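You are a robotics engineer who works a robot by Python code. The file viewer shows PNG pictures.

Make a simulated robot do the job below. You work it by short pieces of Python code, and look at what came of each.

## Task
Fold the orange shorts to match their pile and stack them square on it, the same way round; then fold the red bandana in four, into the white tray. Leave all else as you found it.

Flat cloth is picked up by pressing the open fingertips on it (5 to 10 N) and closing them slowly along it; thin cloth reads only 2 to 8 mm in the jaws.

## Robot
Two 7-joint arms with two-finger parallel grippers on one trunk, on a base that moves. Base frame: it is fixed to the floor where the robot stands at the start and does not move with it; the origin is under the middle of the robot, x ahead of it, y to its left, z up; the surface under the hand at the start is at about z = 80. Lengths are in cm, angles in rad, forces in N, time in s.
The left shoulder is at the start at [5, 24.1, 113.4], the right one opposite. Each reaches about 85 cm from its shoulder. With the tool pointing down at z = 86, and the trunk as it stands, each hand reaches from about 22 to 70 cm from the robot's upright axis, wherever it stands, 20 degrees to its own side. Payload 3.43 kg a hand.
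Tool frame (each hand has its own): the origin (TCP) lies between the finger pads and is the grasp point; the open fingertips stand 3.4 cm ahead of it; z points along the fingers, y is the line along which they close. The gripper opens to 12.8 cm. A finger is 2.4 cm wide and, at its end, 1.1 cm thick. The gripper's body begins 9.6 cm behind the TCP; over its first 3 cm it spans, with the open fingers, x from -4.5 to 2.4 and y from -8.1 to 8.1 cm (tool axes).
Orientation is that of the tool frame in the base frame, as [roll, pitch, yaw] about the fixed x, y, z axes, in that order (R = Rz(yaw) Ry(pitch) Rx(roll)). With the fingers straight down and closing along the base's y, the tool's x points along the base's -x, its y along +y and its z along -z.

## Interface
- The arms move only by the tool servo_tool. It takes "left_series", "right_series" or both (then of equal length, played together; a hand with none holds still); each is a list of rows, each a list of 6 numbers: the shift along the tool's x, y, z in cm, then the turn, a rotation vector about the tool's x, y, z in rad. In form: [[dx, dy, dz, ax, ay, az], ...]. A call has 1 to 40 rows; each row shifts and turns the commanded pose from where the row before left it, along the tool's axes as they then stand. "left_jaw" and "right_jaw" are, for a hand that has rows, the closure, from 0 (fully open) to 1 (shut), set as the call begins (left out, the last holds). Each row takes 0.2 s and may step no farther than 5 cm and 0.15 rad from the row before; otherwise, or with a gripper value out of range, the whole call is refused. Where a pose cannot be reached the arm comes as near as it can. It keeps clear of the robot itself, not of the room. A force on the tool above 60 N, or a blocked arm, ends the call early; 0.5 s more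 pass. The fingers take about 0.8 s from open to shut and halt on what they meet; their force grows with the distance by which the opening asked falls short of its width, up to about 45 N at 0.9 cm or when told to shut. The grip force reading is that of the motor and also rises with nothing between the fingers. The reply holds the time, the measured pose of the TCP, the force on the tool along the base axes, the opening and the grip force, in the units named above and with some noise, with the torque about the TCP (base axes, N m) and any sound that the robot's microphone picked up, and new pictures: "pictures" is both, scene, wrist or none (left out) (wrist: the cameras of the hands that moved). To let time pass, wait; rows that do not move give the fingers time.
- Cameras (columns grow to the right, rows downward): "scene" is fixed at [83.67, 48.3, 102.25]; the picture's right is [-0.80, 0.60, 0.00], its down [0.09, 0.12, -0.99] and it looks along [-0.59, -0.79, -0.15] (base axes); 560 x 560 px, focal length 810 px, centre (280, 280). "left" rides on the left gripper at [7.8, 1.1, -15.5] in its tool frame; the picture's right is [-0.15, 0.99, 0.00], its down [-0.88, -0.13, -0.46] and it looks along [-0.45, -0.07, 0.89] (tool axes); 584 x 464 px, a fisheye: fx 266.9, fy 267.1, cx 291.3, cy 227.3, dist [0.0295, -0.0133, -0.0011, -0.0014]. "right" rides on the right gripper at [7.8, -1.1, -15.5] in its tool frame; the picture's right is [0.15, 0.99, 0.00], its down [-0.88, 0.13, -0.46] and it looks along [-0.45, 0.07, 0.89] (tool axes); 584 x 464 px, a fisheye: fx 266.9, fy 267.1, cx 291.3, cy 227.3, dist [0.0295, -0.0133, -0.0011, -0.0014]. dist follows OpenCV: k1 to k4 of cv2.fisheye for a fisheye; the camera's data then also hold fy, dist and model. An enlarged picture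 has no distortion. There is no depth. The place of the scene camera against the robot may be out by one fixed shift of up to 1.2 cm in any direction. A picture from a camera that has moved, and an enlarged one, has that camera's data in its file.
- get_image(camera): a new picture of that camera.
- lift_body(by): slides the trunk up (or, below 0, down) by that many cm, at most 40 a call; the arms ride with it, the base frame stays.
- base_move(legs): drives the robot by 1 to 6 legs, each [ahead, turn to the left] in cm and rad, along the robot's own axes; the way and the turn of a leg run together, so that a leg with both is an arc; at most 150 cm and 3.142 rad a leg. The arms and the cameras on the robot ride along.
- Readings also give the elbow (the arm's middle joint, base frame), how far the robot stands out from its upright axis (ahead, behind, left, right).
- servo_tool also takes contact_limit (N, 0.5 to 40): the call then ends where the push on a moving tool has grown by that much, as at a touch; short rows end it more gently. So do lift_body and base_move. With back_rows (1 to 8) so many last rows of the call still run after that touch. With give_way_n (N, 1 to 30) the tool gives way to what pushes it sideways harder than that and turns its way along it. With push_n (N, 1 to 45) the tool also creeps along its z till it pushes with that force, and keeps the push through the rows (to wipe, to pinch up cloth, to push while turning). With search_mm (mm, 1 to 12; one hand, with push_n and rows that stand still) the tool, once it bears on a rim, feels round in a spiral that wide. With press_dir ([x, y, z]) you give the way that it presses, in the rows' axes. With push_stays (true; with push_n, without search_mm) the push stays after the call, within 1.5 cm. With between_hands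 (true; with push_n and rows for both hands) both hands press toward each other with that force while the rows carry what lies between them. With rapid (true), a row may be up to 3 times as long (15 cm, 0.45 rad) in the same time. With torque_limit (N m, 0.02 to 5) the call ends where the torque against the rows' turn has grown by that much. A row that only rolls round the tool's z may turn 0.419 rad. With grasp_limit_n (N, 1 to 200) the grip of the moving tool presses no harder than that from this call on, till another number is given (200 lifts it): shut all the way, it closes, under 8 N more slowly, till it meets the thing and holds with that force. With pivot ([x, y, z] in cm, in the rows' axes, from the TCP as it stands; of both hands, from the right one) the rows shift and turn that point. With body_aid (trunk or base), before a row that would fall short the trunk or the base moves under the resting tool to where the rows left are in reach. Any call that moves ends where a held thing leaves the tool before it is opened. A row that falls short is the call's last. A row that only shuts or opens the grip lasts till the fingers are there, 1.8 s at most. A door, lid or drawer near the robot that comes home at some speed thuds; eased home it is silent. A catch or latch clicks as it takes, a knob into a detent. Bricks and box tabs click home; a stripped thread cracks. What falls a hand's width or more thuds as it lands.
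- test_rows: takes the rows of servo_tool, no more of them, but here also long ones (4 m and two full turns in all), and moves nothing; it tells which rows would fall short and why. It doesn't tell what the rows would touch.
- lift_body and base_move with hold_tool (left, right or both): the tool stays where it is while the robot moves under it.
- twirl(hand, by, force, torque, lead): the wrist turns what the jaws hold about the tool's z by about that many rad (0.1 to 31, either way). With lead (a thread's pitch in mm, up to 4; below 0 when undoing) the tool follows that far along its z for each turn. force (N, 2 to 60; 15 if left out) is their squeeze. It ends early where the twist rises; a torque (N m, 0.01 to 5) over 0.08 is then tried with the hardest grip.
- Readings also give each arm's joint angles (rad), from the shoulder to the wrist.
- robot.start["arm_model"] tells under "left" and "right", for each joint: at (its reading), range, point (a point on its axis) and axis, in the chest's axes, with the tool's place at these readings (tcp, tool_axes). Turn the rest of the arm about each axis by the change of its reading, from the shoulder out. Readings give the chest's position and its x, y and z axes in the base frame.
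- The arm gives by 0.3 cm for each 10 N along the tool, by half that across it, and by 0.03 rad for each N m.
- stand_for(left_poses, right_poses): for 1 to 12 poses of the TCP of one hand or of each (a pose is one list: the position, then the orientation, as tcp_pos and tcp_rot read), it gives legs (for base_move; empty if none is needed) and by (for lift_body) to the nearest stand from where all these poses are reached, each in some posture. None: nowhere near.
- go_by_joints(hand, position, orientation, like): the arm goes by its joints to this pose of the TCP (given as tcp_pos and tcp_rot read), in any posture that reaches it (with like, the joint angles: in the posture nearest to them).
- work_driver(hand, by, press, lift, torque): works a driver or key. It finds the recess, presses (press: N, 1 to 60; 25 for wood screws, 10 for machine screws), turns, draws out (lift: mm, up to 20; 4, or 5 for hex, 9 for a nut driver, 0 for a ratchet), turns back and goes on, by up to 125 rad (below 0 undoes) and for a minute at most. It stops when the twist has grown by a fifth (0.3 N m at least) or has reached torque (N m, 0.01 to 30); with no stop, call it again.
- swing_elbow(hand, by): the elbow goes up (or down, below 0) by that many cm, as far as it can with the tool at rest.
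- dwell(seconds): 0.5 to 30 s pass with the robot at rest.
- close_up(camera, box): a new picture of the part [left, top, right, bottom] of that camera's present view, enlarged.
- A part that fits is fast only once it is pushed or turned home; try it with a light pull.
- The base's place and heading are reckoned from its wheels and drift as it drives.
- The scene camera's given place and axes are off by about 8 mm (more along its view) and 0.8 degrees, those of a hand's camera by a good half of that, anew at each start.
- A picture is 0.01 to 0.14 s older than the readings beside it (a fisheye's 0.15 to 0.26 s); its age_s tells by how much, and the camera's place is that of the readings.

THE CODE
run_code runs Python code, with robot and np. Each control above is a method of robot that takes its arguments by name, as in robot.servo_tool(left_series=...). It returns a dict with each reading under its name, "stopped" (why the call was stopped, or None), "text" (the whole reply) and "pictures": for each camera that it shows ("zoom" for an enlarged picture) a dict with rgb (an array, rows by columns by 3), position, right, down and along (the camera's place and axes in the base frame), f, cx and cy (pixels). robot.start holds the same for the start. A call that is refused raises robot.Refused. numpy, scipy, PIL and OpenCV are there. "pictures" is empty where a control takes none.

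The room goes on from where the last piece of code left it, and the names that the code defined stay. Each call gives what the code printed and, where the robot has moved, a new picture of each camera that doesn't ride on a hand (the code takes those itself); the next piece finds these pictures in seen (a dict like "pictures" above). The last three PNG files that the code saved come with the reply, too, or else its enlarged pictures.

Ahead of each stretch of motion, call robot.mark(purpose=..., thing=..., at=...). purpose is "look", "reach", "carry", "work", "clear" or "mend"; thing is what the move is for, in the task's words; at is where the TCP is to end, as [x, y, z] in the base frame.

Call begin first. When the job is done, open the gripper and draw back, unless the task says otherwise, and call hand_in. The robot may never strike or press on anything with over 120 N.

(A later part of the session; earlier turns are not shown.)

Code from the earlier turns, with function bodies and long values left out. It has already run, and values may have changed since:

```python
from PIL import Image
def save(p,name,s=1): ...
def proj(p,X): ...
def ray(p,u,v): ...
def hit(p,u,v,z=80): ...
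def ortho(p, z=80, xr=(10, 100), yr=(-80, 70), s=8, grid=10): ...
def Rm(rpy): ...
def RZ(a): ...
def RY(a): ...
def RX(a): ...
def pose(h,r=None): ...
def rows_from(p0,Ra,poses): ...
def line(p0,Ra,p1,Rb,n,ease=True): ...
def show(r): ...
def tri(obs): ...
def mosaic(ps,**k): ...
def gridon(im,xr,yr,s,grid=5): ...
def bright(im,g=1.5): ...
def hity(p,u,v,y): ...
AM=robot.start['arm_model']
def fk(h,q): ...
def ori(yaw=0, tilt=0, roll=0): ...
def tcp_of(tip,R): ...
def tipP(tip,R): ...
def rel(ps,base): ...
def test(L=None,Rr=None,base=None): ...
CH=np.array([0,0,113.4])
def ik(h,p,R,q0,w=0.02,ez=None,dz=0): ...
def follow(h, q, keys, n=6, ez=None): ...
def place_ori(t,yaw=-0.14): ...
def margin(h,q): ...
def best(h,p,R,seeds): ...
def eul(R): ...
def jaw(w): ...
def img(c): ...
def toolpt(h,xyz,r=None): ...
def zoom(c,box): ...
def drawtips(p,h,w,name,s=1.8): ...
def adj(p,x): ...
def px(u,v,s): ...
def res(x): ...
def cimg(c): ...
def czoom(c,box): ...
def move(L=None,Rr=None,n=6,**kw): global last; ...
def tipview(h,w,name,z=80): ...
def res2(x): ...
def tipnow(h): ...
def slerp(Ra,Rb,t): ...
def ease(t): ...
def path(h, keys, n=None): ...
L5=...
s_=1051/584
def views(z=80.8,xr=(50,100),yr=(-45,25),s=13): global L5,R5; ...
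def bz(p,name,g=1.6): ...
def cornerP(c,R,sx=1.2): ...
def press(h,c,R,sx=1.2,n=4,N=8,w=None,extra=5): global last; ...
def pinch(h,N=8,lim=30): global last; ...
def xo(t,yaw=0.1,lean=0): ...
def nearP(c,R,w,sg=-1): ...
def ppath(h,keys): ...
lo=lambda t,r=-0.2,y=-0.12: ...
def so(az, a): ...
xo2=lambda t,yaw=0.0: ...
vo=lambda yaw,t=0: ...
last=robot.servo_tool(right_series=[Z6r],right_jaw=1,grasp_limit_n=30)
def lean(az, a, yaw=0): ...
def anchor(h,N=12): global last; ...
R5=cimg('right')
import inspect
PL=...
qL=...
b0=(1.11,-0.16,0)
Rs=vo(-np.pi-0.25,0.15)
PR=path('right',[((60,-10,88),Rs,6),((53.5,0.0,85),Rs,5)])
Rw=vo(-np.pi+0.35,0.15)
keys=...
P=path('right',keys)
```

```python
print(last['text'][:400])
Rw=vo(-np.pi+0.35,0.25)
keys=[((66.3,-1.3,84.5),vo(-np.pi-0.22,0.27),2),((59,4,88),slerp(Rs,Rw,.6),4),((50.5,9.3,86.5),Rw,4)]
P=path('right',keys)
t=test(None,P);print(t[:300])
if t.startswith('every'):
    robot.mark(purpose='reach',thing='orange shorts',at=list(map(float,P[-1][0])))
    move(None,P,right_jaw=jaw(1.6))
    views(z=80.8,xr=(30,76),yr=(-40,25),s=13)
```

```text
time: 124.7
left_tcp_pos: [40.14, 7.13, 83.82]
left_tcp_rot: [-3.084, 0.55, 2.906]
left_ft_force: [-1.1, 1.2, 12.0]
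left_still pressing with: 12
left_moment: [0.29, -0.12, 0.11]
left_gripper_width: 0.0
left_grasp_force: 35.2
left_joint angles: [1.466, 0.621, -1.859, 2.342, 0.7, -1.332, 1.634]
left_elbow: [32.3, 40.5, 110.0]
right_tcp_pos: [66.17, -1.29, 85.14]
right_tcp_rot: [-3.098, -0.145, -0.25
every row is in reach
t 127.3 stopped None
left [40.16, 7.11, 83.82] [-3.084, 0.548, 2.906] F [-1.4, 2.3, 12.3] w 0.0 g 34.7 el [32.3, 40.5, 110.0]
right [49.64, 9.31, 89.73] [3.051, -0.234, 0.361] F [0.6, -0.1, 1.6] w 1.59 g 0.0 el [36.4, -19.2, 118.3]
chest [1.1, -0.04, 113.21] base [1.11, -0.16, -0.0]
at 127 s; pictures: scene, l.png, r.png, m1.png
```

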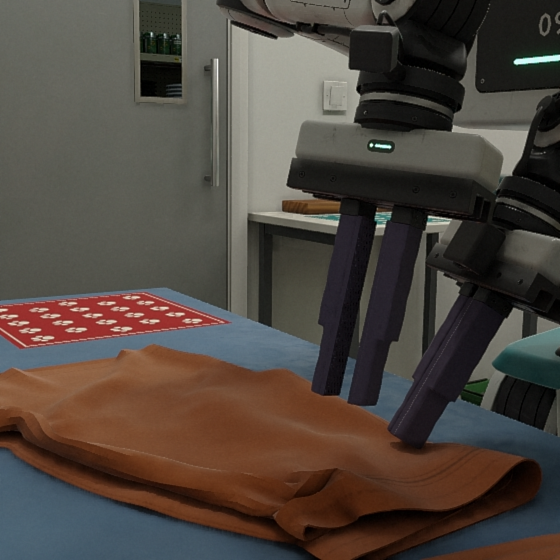

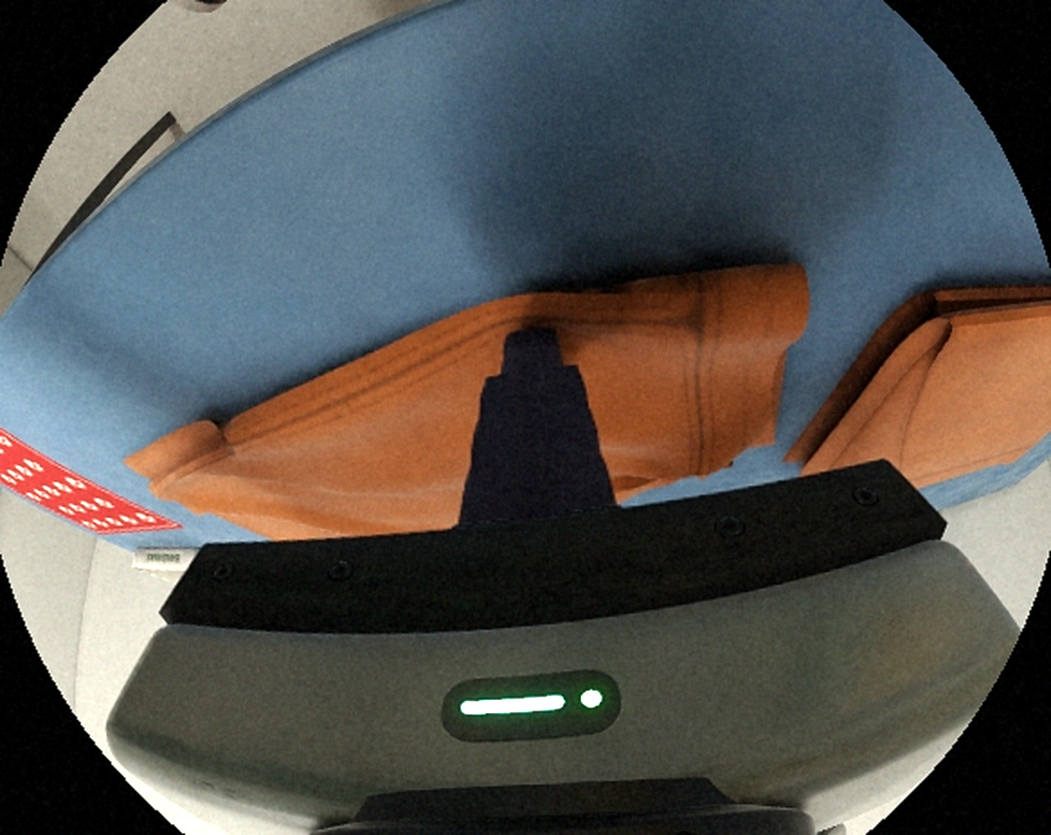

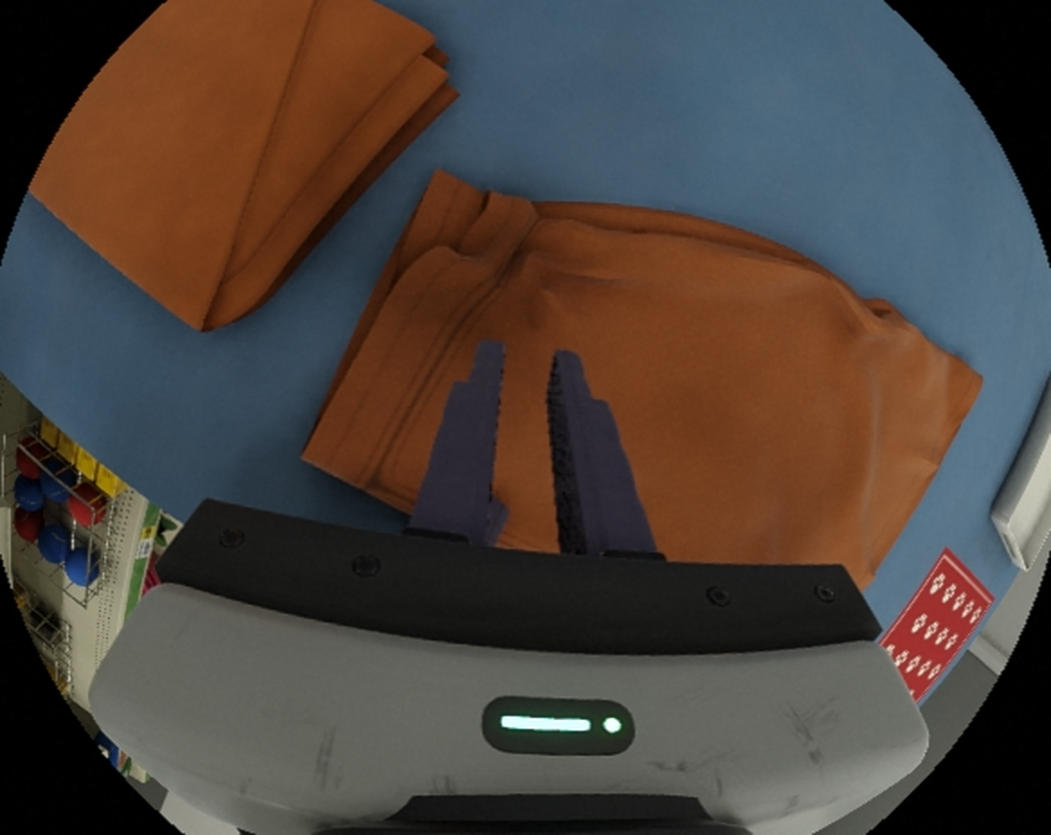

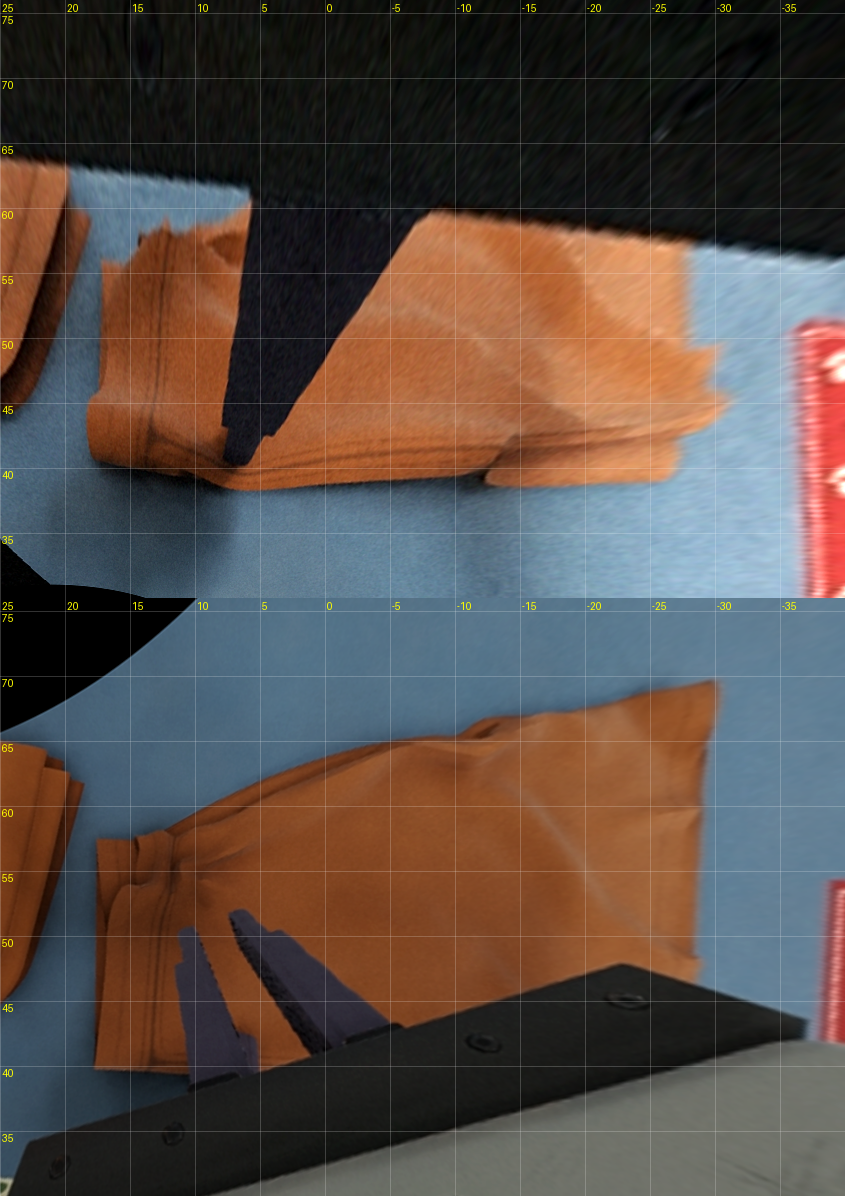

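```python
Ra_=lean(0.7,0.22,-np.pi+0.05); Rb_=lean(0.7,0.36,-np.pi+0.05)
keys=[((52.3,8.8,83.5),Ra_,3),((53.2,9.8,81.3),Ra_,2),((57.2,16.0,81.05),Rb_,8),((57.6,16.4,83.5),Rb_,2),((56,12,89),Rb_,3)]
P=path('right',keys)
t=test(None,P);print(t[:300])
if t.startswith('every'):
    robot.mark(purpose='work',thing='orange shorts',at=list(map(float,P[12][0])))
    move(None,P,right_jaw=jaw(0.8))
    views(z=80.8,xr=(30,76),yr=(-40,25),s=13)
```

```text
every row is in reach
t 131.4 stopped None
left [40.17, 7.13, 83.82] [-3.082, 0.55, 2.906] F [0.1, 1.0, 12.0] w 0.0 g 34.5 el [32.3, 40.5, 109.9]
right [55.09, 11.26, 92.23] [-2.913, -0.284, 0.014] F [1.0, 0.1, 2.8] w 0.75 g 0.0 el [36.9, -21.71, 116.99]
chest [1.11, -0.04, 113.21] base [1.11, -0.16, -0.0]
at 131 s; pictures: scene, l.png, r.png, m1.png
```

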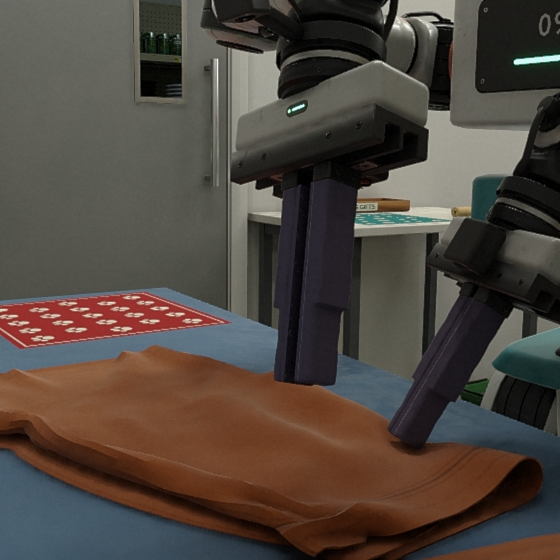

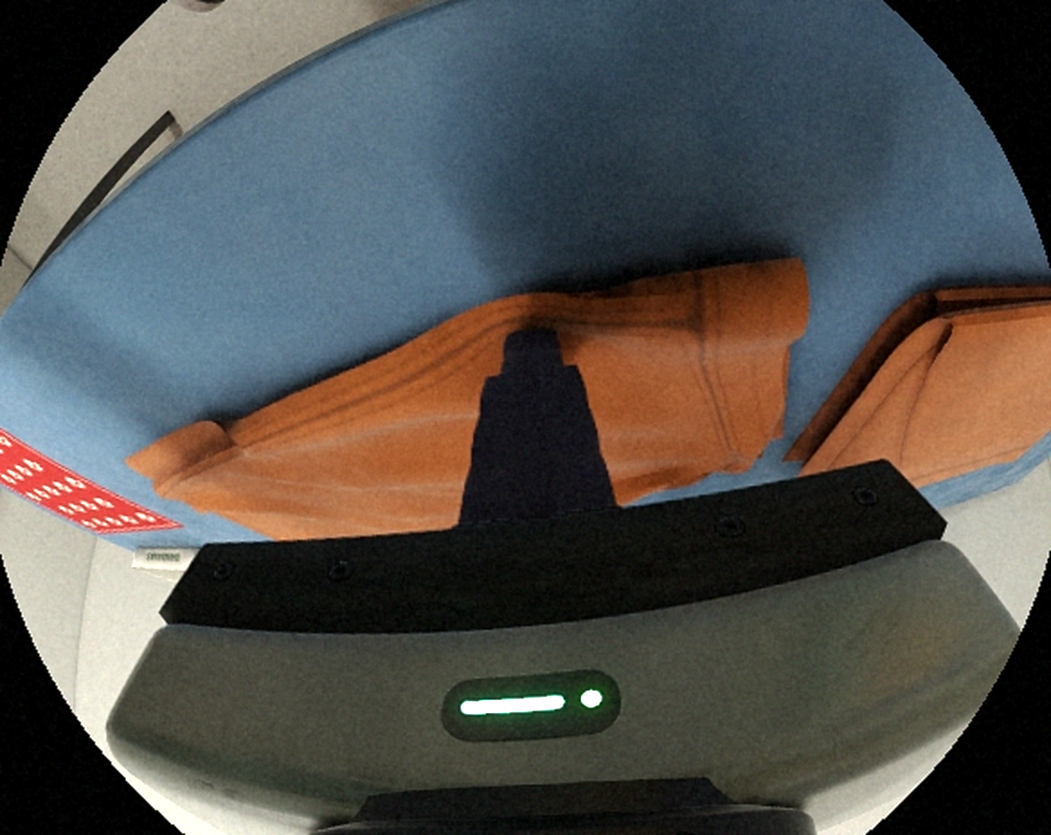

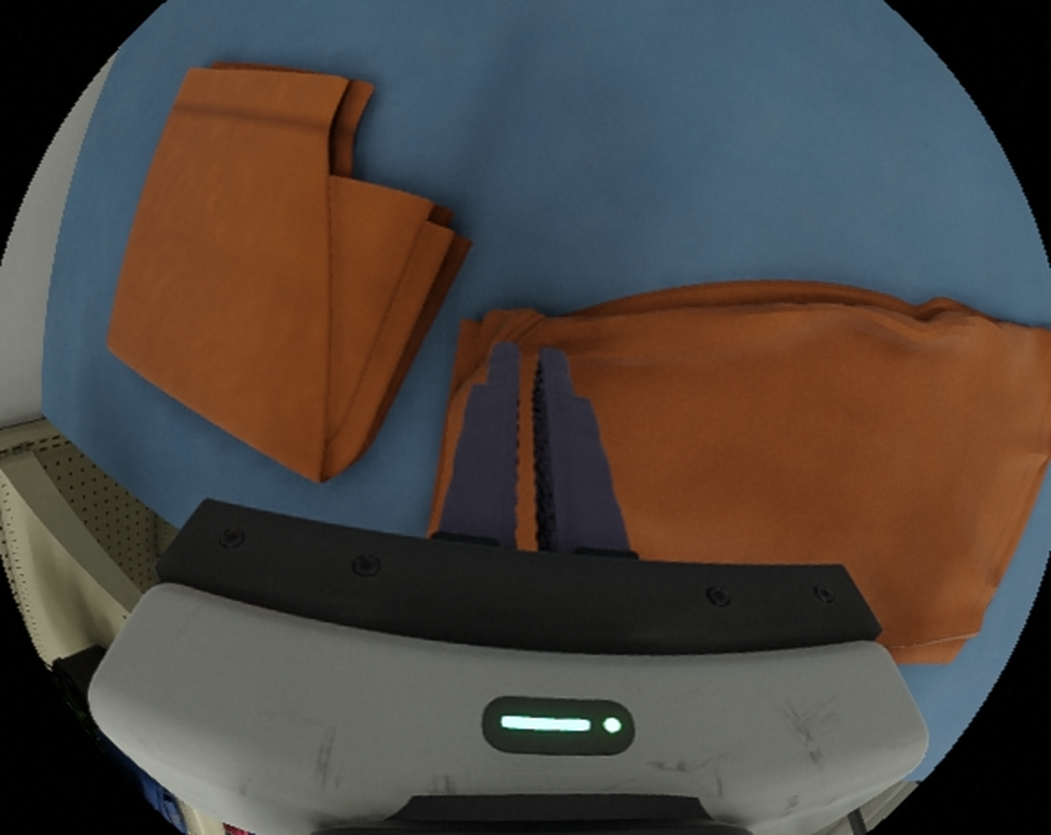

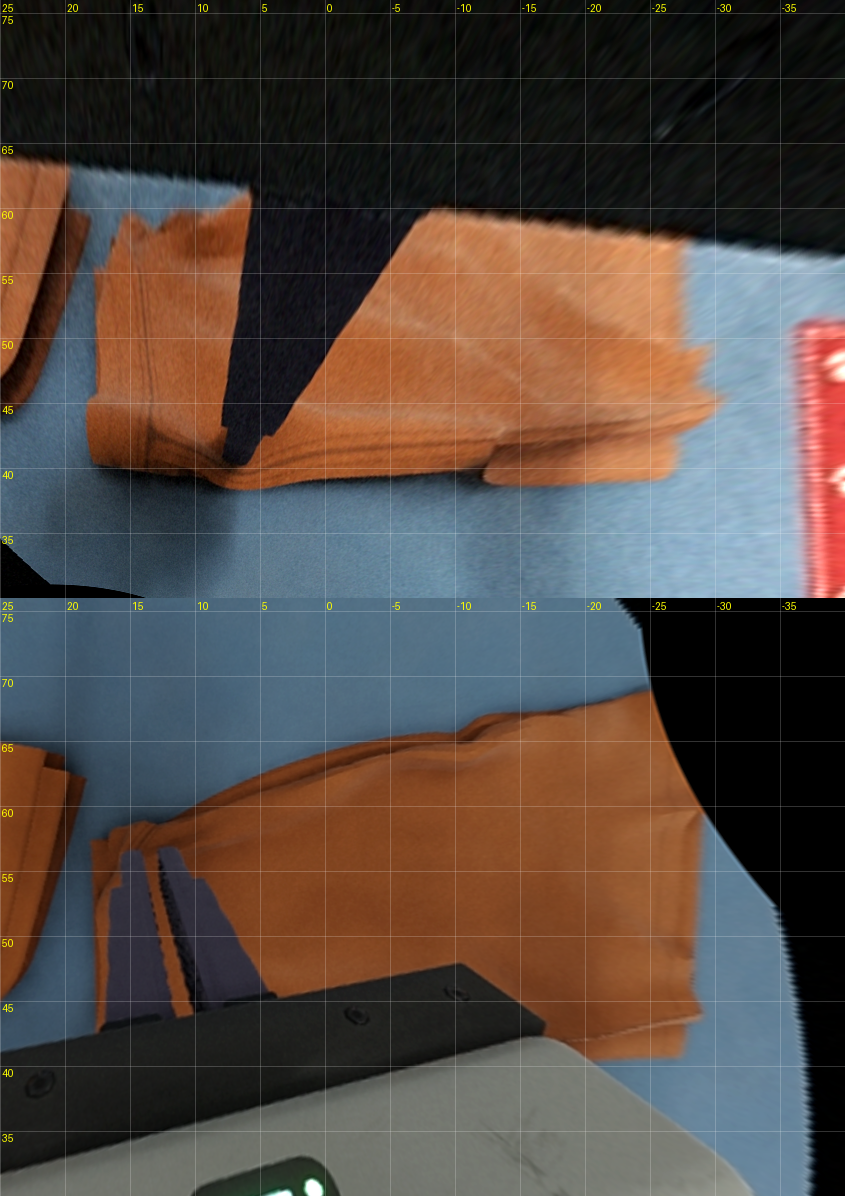

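```python
ZP=czoom('right',[45,15,305,275]); bz(ZP,'a.png',1.5)
k=dict(xr=(35,85),yr=(10,60),s=20)
gridon(bright(mosaic([R5,ZP],z=82.0,**k),1.3),**k).save('m1.png')
print(last['stands out'],last['trunk travel left (down, up)'],last['right_joint angles'],last["right joints allow a turn about the tool's z of"])
print(AM['left']['range'],AM['right']['range'])
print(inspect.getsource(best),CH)
```

```text
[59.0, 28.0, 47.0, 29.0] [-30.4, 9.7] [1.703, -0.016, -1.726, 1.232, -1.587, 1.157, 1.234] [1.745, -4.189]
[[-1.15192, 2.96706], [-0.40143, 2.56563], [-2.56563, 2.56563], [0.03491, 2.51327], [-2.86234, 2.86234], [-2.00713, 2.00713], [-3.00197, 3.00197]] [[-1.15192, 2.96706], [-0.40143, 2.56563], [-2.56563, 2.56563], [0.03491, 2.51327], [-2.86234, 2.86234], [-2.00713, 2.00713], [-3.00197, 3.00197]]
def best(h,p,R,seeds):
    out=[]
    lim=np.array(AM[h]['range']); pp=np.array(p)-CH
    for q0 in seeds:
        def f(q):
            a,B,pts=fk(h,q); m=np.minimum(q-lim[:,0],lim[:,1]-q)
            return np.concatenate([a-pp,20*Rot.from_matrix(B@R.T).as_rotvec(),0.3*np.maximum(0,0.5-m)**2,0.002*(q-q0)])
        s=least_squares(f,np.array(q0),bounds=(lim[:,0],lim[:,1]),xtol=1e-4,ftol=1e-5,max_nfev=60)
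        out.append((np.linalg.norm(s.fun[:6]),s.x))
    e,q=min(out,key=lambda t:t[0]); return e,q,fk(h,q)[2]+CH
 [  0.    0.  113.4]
at 131 s; pictures: a.png, m1.png
```

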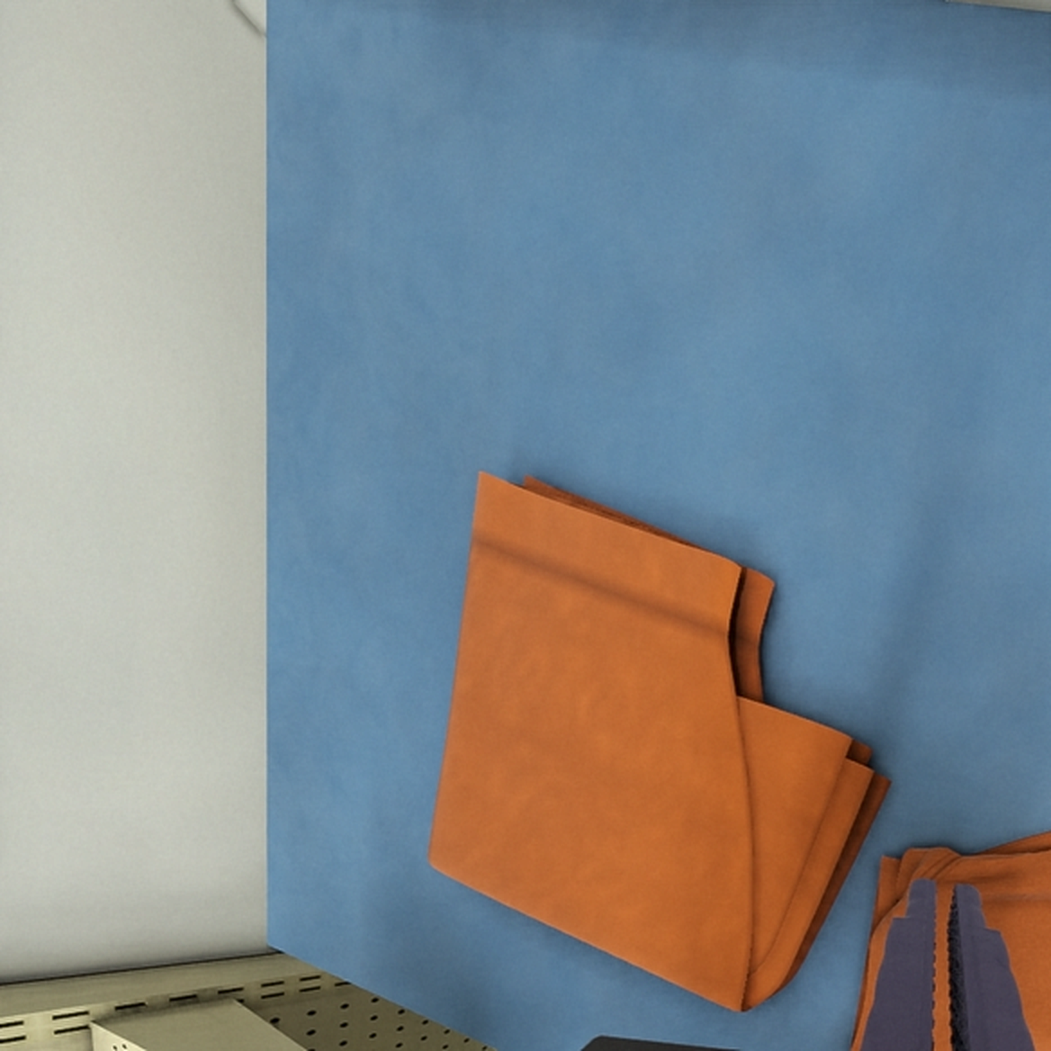

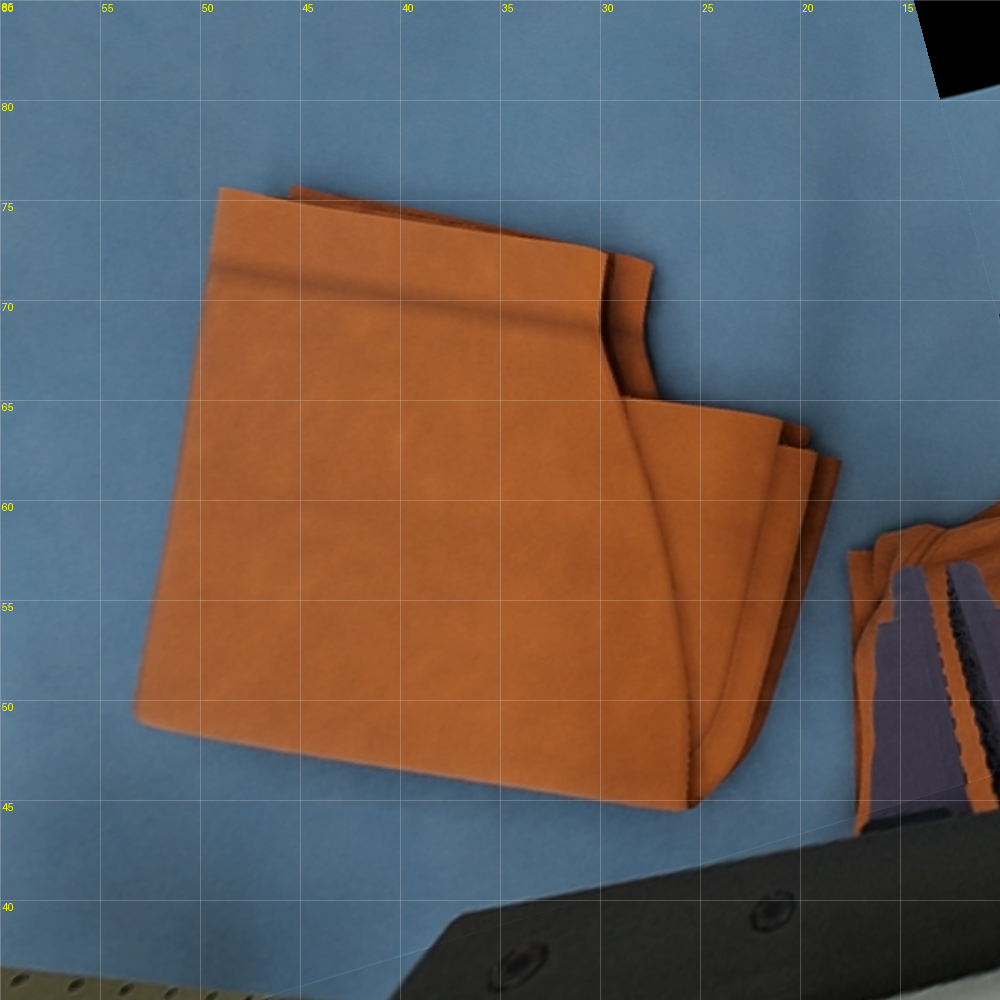

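```python
ZL=czoom('left',[440,130,584,274]); bz(ZL,'a.png',1.9)
ZR=czoom('right',[150,130,290,270]); bz(ZR,'b.png',1.5)
```

```text
at 131 s; pictures: a.png, b.png
```

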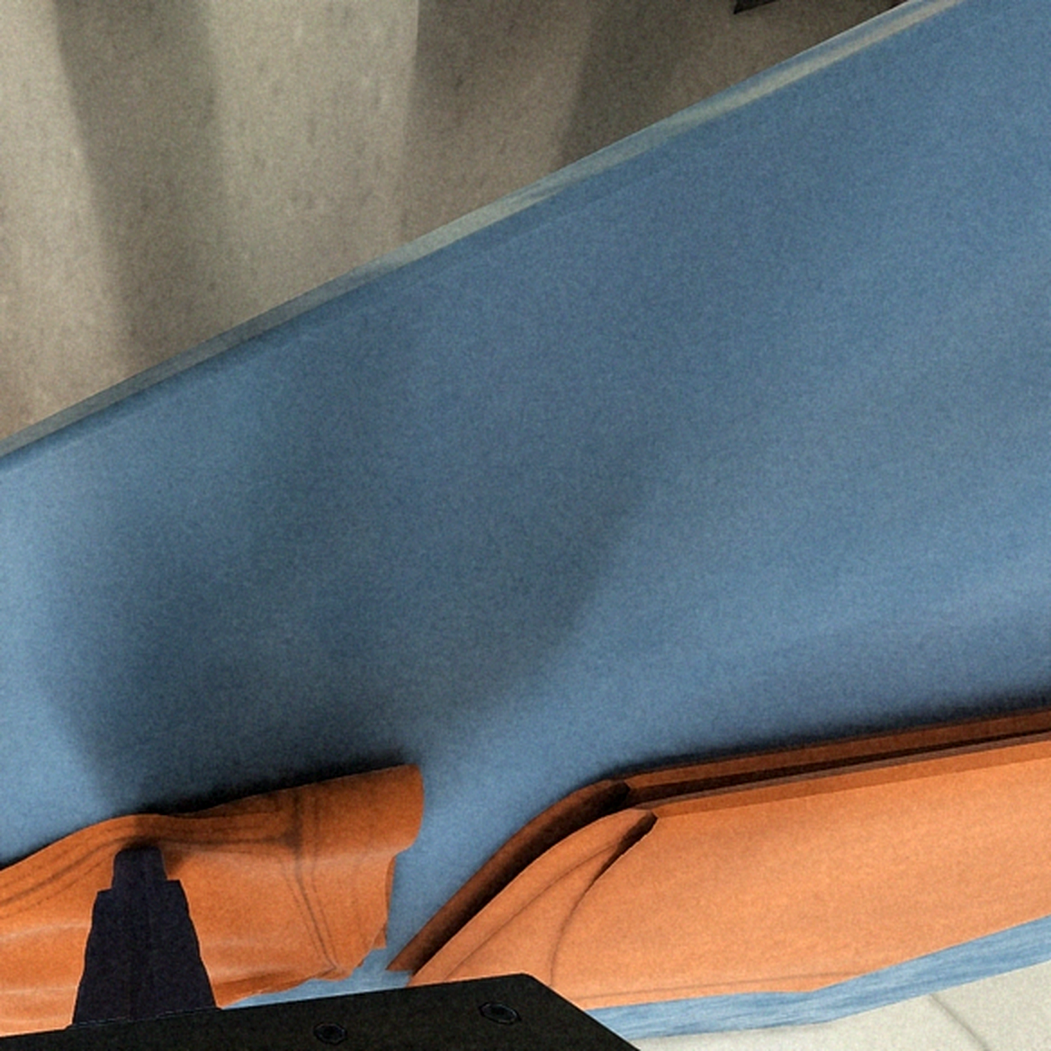

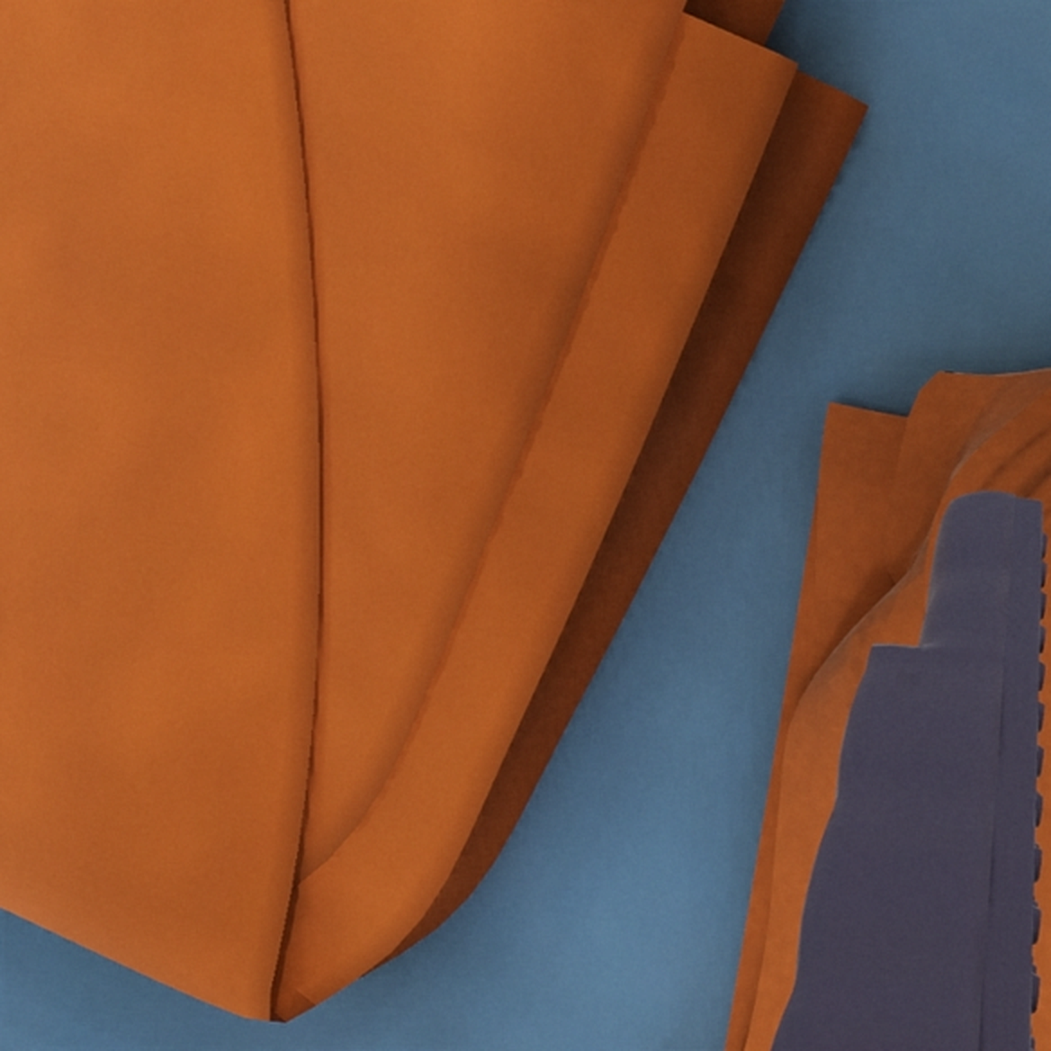

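```python
print('top near right',tri([(ZL,*px(655,815,s_)),(ZR,*px(275,1018,s_))]))
print('bottom hem',tri([(ZL,*px(390,970,s_)),(ZR,*px(868,105,s_))]))
print('lower near-right',hit(ZL,*px(625,780,s_),80.3),hit(ZL,*px(1040,712,s_),80.3),'top',hit(ZL,*px(1040,757,s_),82.6),hit(ZL,*px(655,815,s_),82.6))
qR=np.array(last['right_joint angles']);qL=np.array(last['left_joint angles'])
def plan(h,q,yawp,b1,t_far,t_near,b_pick=b0):
    off=0 if abs(yawp)<1 else -np.pi
    po=lambda t: RZ(-0.14)@RY(-t)@ori(-np.pi/2+off)
    x=42.5 if h=='left' else 61.5
    Rp=vo(yawp,0.0) if h=='right' else vo(yawp,0.0)
    far=(74.2,45.6,111) if h=='left' else (71.3,25.3,111)
    near=(48.4,49.2,84) if h=='left' else (45.6,28.9,84)
    mid=(52,10,114) if h=='left' else (60,-7,114)
    keys=[('now',pose(h),b0),('half',tipP((x,-5,88),slerp(pose(h)[1],Rp,.5)),b0),('pick',tipP((x,-10,80.3),Rp),b_pick),('up',tipP((x,-10,112),Rp),b_pick),('mid',tipP(mid,slerp(Rp,po(t_far),.5)),tuple((np.array(b1)+b_pick)/2)),('far',tipP(far,po(t_far)),b1),('lay',tipP((np.array(far)+near)/2,po((t_far+t_near)/2)),b1),('near',tipP(near,po(t_near)),b1)]
    follow(h,q,keys)
for yawp in (0,-np.pi):
    print('right',yawp); plan('right',qR,yawp,(8,0,.5),1.0,0.7)
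print('left'); plan('left',qL,0,(8,0,.5),1.0,0.7)
```

```text
top near right (array([44.8, 25.3, 82.5]), [0.08, 0.08])
bottom hem (array([62.3, 18.8, 79.6]), [0.12, 0.12])
lower near-right [45.22711074 25.79660921 80.3       ] [47.4633994  37.81757989 80.3       ] top [46.47026574 35.34932185 82.6       ] [44.59067369 25.22876001 82.6       ]
right 0
  now [ 1.7  -0.02 -1.73  1.23 -1.59  1.16  1.23] err 0.00 elbow [ 37. -22. 117.] rel [ 36. -21. 117.]
  half [ 1.59  0.23 -1.58  0.94 -1.37  1.4  -0.93] err 0.00 elbow [ 37. -30. 114.] rel [ 36. -29. 114.]
  pick [ 1.51  0.15 -1.69  0.82 -1.52  1.43 -2.47] err 0.00 elbow [ 37. -27. 111.] rel [ 36. -27. 111.]
  up [ 2.   -0.17 -1.38  0.13 -1.64  1.96 -2.82] err 1.04 elbow [ 34. -17. 126.] rel [ 32. -17. 126.]
  mid [ 2.9   0.51 -2.56  1.82 -0.91  0.98 -1.33] err 11.36 elbow [ 27. -34. 140.] rel [ 13. -38. 140.]
  far [ 2.35 -0.33 -2.56  1.05 -1.28  1.22  0.14] err 0.00 elbow [ 38.   1. 133.] rel [ 27. -13. 133.]
  lay [ 2.25 -0.39 -2.34  1.31 -1.37  1.31  0.53] err 0.00 elbow [ 38.   4. 130.] rel [ 28. -11. 130.]
  near [ 1.64 -0.39 -1.93  1.3  -1.91  1.7   0.77] err 0.00 elbow [ 42.   6. 115.] rel [ 33. -11. 115.]
right -3.141592653589793
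  now [ 1.7  -0.02 -1.73  1.23 -1.59  1.16  1.23] err 0.00 elbow [ 37. -22. 117.] rel [ 36. -21. 117.]
  half [ 1.68  0.23 -1.72  1.1  -1.45  1.32  0.84] err 0.00 elbow [ 37. -29. 116.] rel [ 35. -29. 116.]
  pick [ 1.55  0.14 -1.79  0.82 -1.44  1.4   0.67] err 0.00 elbow [ 37. -27. 112.] rel [ 36. -27. 112.]
  up [ 2.   -0.17 -1.48  0.13 -1.53  1.96  0.32] err 1.04 elbow [ 34. -17. 126.] rel [ 32. -17. 126.]
  mid [ 2.9   0.51 -2.56  1.82 -0.91  0.98  1.81] err 11.36 elbow [ 27. -34. 140.] rel [ 13. -38. 140.]
  far [ 2.22 -0.38 -2.56  0.72 -1.19  1.37  2.99] err 3.07 elbow [ 39.   4. 129.] rel [ 29. -12. 129.]
  lay [ 2.35 -0.39 -2.56  1.15 -0.81  1.13  2.99] err 8.00 elbow [ 36.   3. 132.] rel [ 26. -11. 132.]
  near [ 2.3  -0.39 -2.56  1.45 -0.55  0.73  2.99] err 12.41 elbow [ 37.   3. 131.] rel [ 27. -11. 131.]
left
  now [ 1.46  0.63 -1.86  2.34  0.7  -1.33  1.63] err 0.00 elbow [ 32.  41. 110.] rel [ 31.  41. 110.]
  half [ 1.59  0.17 -1.57  1.86  1.32 -1.52  1.57] err 0.00 elbow [ 37.  27. 114.] rel [ 36.  27. 114.]
  pick [ 1.44 -0.08 -1.61  1.35  1.45 -1.52  1.44] err 0.00 elbow [ 37.  19. 109.] rel [ 35.  20. 109.]
  up [ 1.99 -0.21 -1.23  0.96  1.79 -2.    1.29] err 0.00 elbow [ 33.  16. 126.] rel [ 32.  16. 126.]
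  mid [ 2.04  0.11 -1.32  1.55  1.48 -1.84  0.36] err 0.00 elbow [ 30.  33. 128.] rel [ 32.  26. 128.]
  far [ 1.65  0.31 -1.19  0.77  1.55 -0.92 -1.83] err 0.00 elbow [ 23.  45. 116.] rel [ 35.  32. 116.]
  lay [ 1.43  0.77 -1.29  1.44  1.44 -0.89 -1.56] err 0.00 elbow [ 12.  53. 111.] rel [ 28.  44. 111.]
  near [ 1.21  1.09 -1.38  1.75  1.38 -0.77 -1.56] err 0.00 elbow [  1.  54. 108.] rel [ 20.  51. 108.]
at 131 s; pictures: none, as the robot has not moved
```

```python
ZS=czoom('right',[10,200,150,440]); bz(ZS,'a.png',1.5)
ZS2=czoom('left',[380,0,584,200]); bz(ZS2,'b.png',1.5)
for X in [(23.7,41,83),(23.7,70,83),(0,43,83),(10,54,108),(20,50,108)]:
    print(X,(proj(ZS,X)*s_).round(0),(proj(ZS2,X)*s_).round(0))
```

```text
(23.7, 41, 83) [552. 344.] [-17997. -17997.]
(23.7, 70, 83) [278. 238.] [-17997. -17997.]
(0, 43, 83) [523. 559.] [-17997. -17997.]
(10, 54, 108) [-521. 1058.] [-17997. -17997.]
(20, 50, 108) [-586.  949.] [-17997. -17997.]
at 131 s; pictures: a.png, b.png
```

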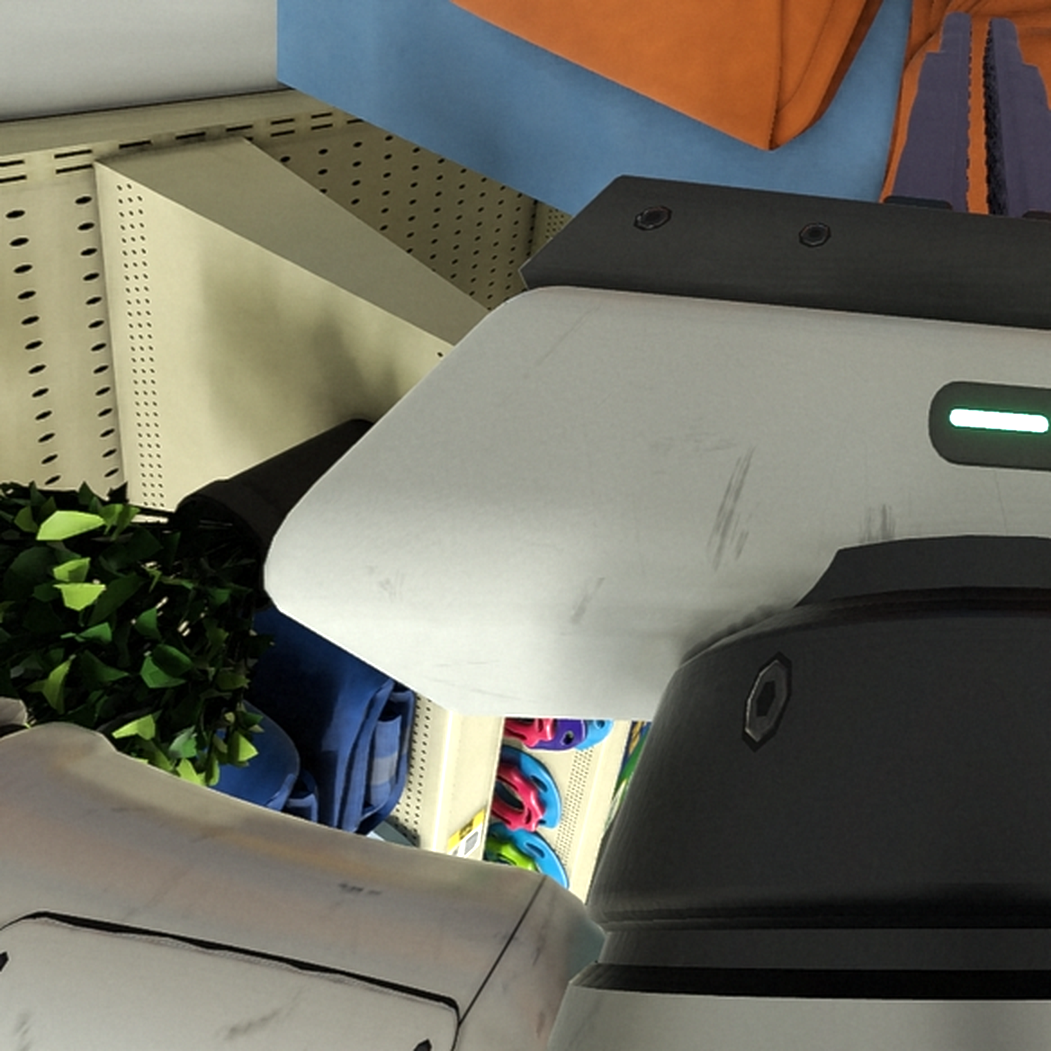

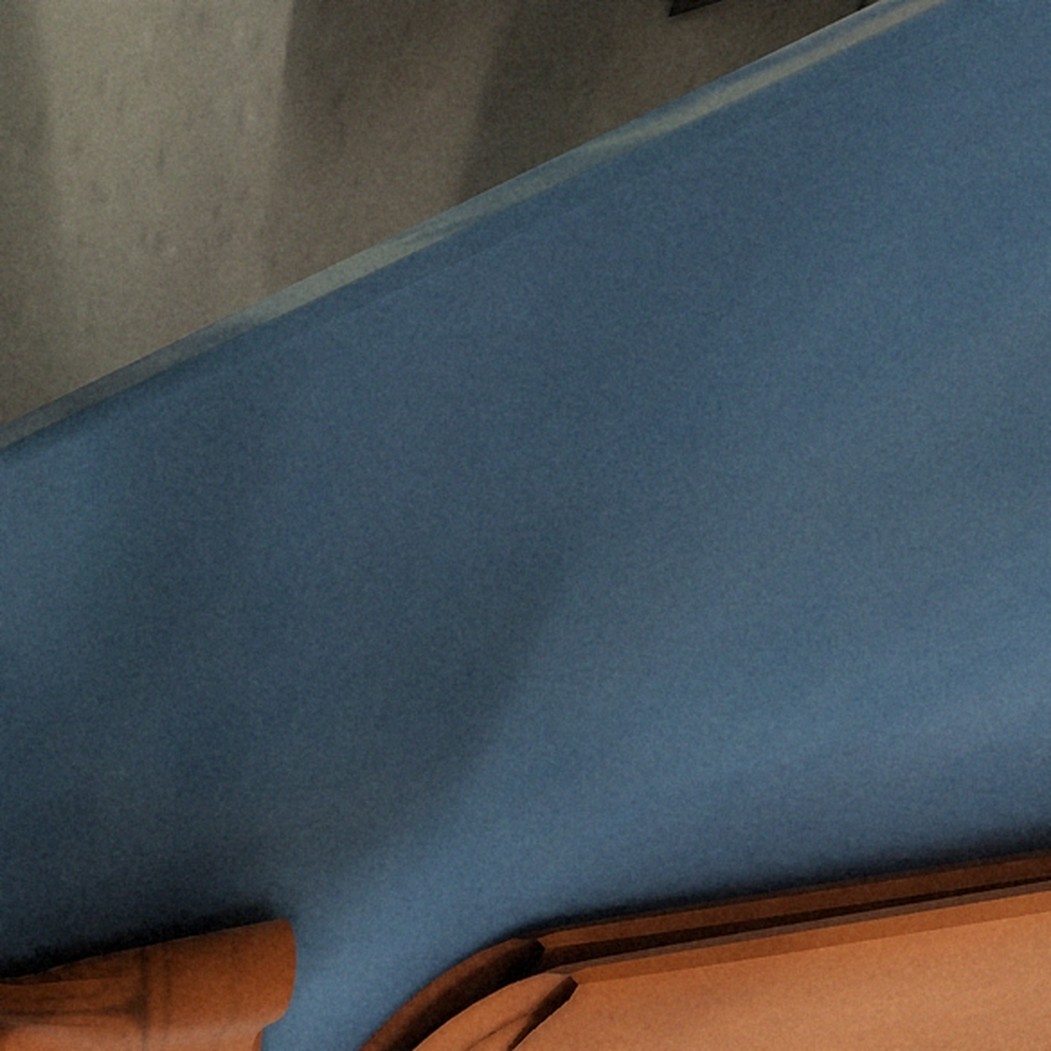

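```python
def hity(p,u,v,y):
    d=ray(p,u,v); return (p['position']+d*(y-p['position'][1])/d[1]).round(0)
for nm,uv in dict(plant_top=(10,490),plant_front=(120,490),plant_low=(230,600),pot=(260,770),black1=(190,500),black2=(360,425),blue=(350,700),shelfback=(100,165),shelfback2=(135,505)).items():
    print(nm,[hity(ZS,*px(*uv,s_),y).tolist() for y in (45,55,65,75)])
print('left elbow px',(proj(ZS,last['left_elbow'])*s_).round(0),'left cam',(proj(ZS,L5['position'])*s_).round(0))
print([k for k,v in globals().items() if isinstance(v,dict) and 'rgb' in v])
```

```text
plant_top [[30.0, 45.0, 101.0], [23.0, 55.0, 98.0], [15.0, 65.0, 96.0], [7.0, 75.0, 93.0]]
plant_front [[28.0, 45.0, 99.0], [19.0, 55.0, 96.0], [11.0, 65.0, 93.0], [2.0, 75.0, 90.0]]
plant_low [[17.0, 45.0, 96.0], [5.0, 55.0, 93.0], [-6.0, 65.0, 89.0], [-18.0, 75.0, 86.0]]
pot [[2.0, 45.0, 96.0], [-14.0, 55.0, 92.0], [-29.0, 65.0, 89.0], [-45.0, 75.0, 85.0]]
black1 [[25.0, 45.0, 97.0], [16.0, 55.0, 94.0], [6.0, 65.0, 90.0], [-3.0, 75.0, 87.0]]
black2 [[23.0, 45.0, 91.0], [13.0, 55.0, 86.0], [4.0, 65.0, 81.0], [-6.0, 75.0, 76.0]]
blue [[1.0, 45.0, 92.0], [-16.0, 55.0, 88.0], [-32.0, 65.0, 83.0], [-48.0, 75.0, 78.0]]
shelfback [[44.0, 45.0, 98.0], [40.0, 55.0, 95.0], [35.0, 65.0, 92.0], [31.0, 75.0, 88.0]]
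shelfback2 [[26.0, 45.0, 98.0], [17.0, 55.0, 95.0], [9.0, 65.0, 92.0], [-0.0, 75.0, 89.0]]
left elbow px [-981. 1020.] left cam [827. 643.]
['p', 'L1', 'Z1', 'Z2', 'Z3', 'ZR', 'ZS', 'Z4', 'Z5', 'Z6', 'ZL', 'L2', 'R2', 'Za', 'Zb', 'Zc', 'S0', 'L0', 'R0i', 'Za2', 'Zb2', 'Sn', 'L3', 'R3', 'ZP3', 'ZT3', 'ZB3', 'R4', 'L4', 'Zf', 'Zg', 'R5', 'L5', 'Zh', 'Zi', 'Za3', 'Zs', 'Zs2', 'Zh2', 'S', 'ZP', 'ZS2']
at 131 s; pictures: none, as the robot has not moved
```

```python
names=[k for k,v in globals().items() if isinstance(v,dict) and 'rgb' in v]
for k in names:
    p_=globals()[k]; H,W=p_['rgb'].shape[:2]; out=[]
    for X in [(0,60,95),(0,60,110),(10,58,105),(-15,60,95)]:
        u,v=proj(p_,X); out.append((int(u),int(v)) if 0<=u<W and 0<=v<H else None)
    if any(out): print(k,np.round(p_['position'],0),out)
Zq=czoom('right',[0,240,100,400]); bz(Zq,'a.png',1.6)
bright(Image.fromarray(R5['rgb'][200:464,0:200]).resize((800,1056),Image.LANCZOS),1.6).save('b.png')
```

```text
ZS [ 58.   9. 109.] [(68, 371), None, None, (84, 449)]
R5 [ 58.   9. 109.] [(35, 405), (0, 432), None, (54, 438)]
at 131 s; pictures: a.png, b.png
```

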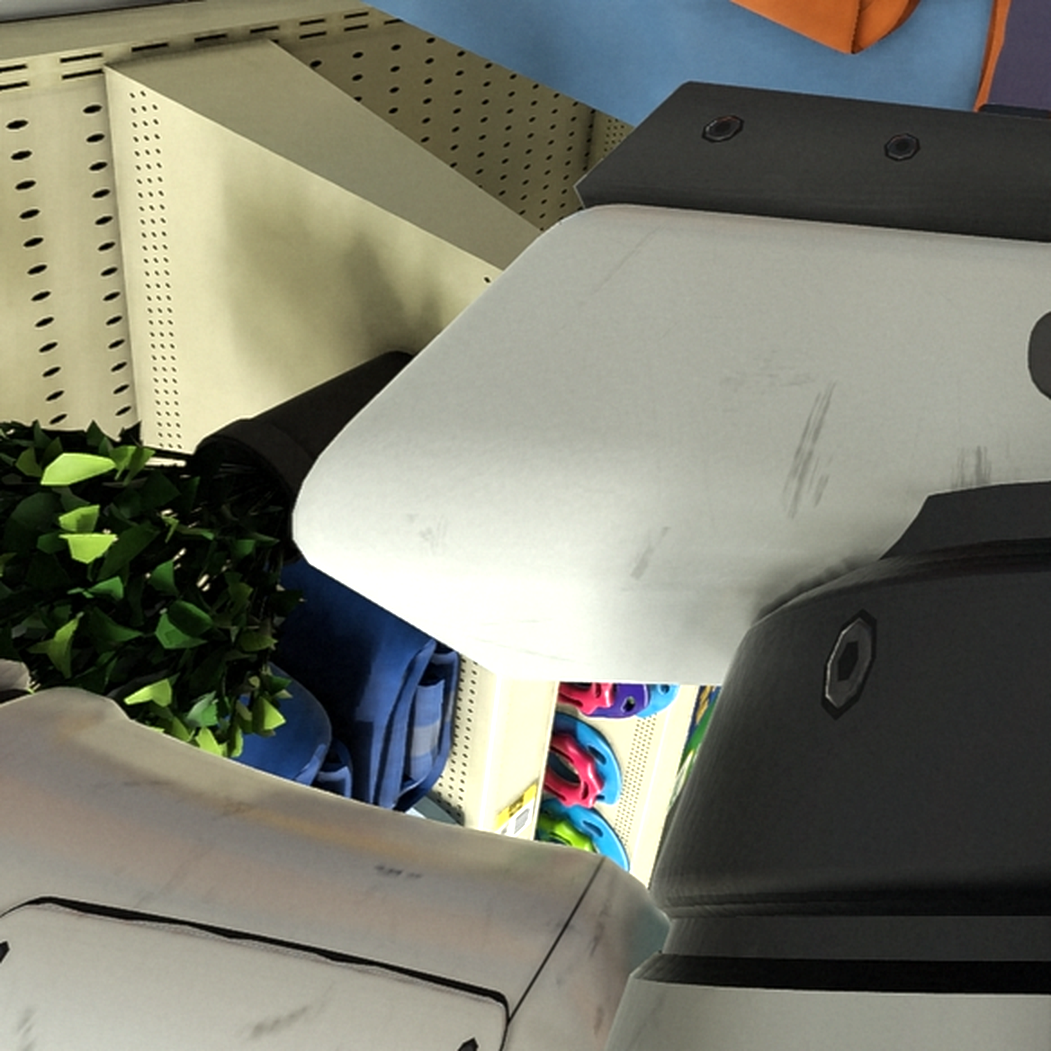

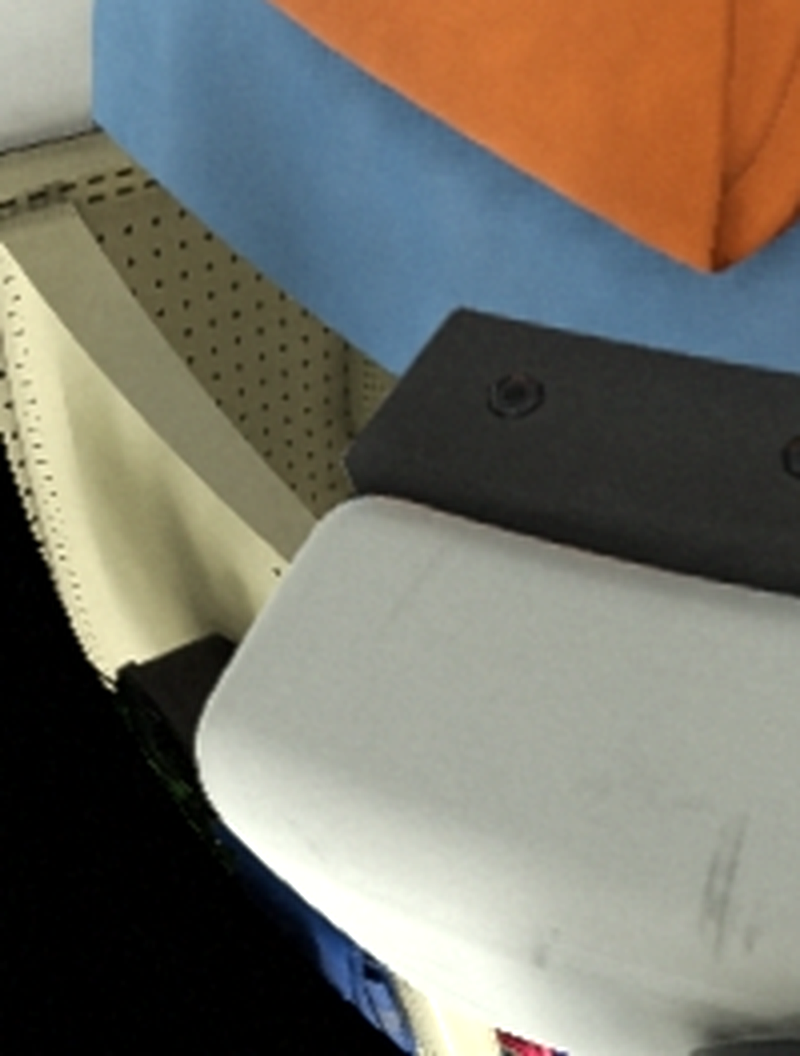

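```python
Zq=czoom('right',[0,330,60,464]); bz(Zq,'a.png',1.6)
Zq2=czoom('right',[0,360,40,420]); bz(Zq2,'b.png',1.6)
for Z_ in (Zq,Zq2):
    print(Z_['f'],[ (X,(proj(Z_,X)*s_).round(0).tolist()) for X in [(5,60,83),(5,60,95),(5,60,110),(5,60,120)]])
```

```text
366.1 [((5, 60, 83), [542.0, 177.0]), ((5, 60, 95), [165.0, 422.0]), ((5, 60, 110), [-1074.0, 1227.0]), ((5, 60, 120), [-5063.0, 3819.0])]
439.5 [((5, 60, 83), [650.0, 2.0]), ((5, 60, 95), [198.0, 296.0]), ((5, 60, 110), [-1290.0, 1263.0]), ((5, 60, 120), [-6078.0, 4374.0])]
at 131 s; pictures: a.png, b.png
```

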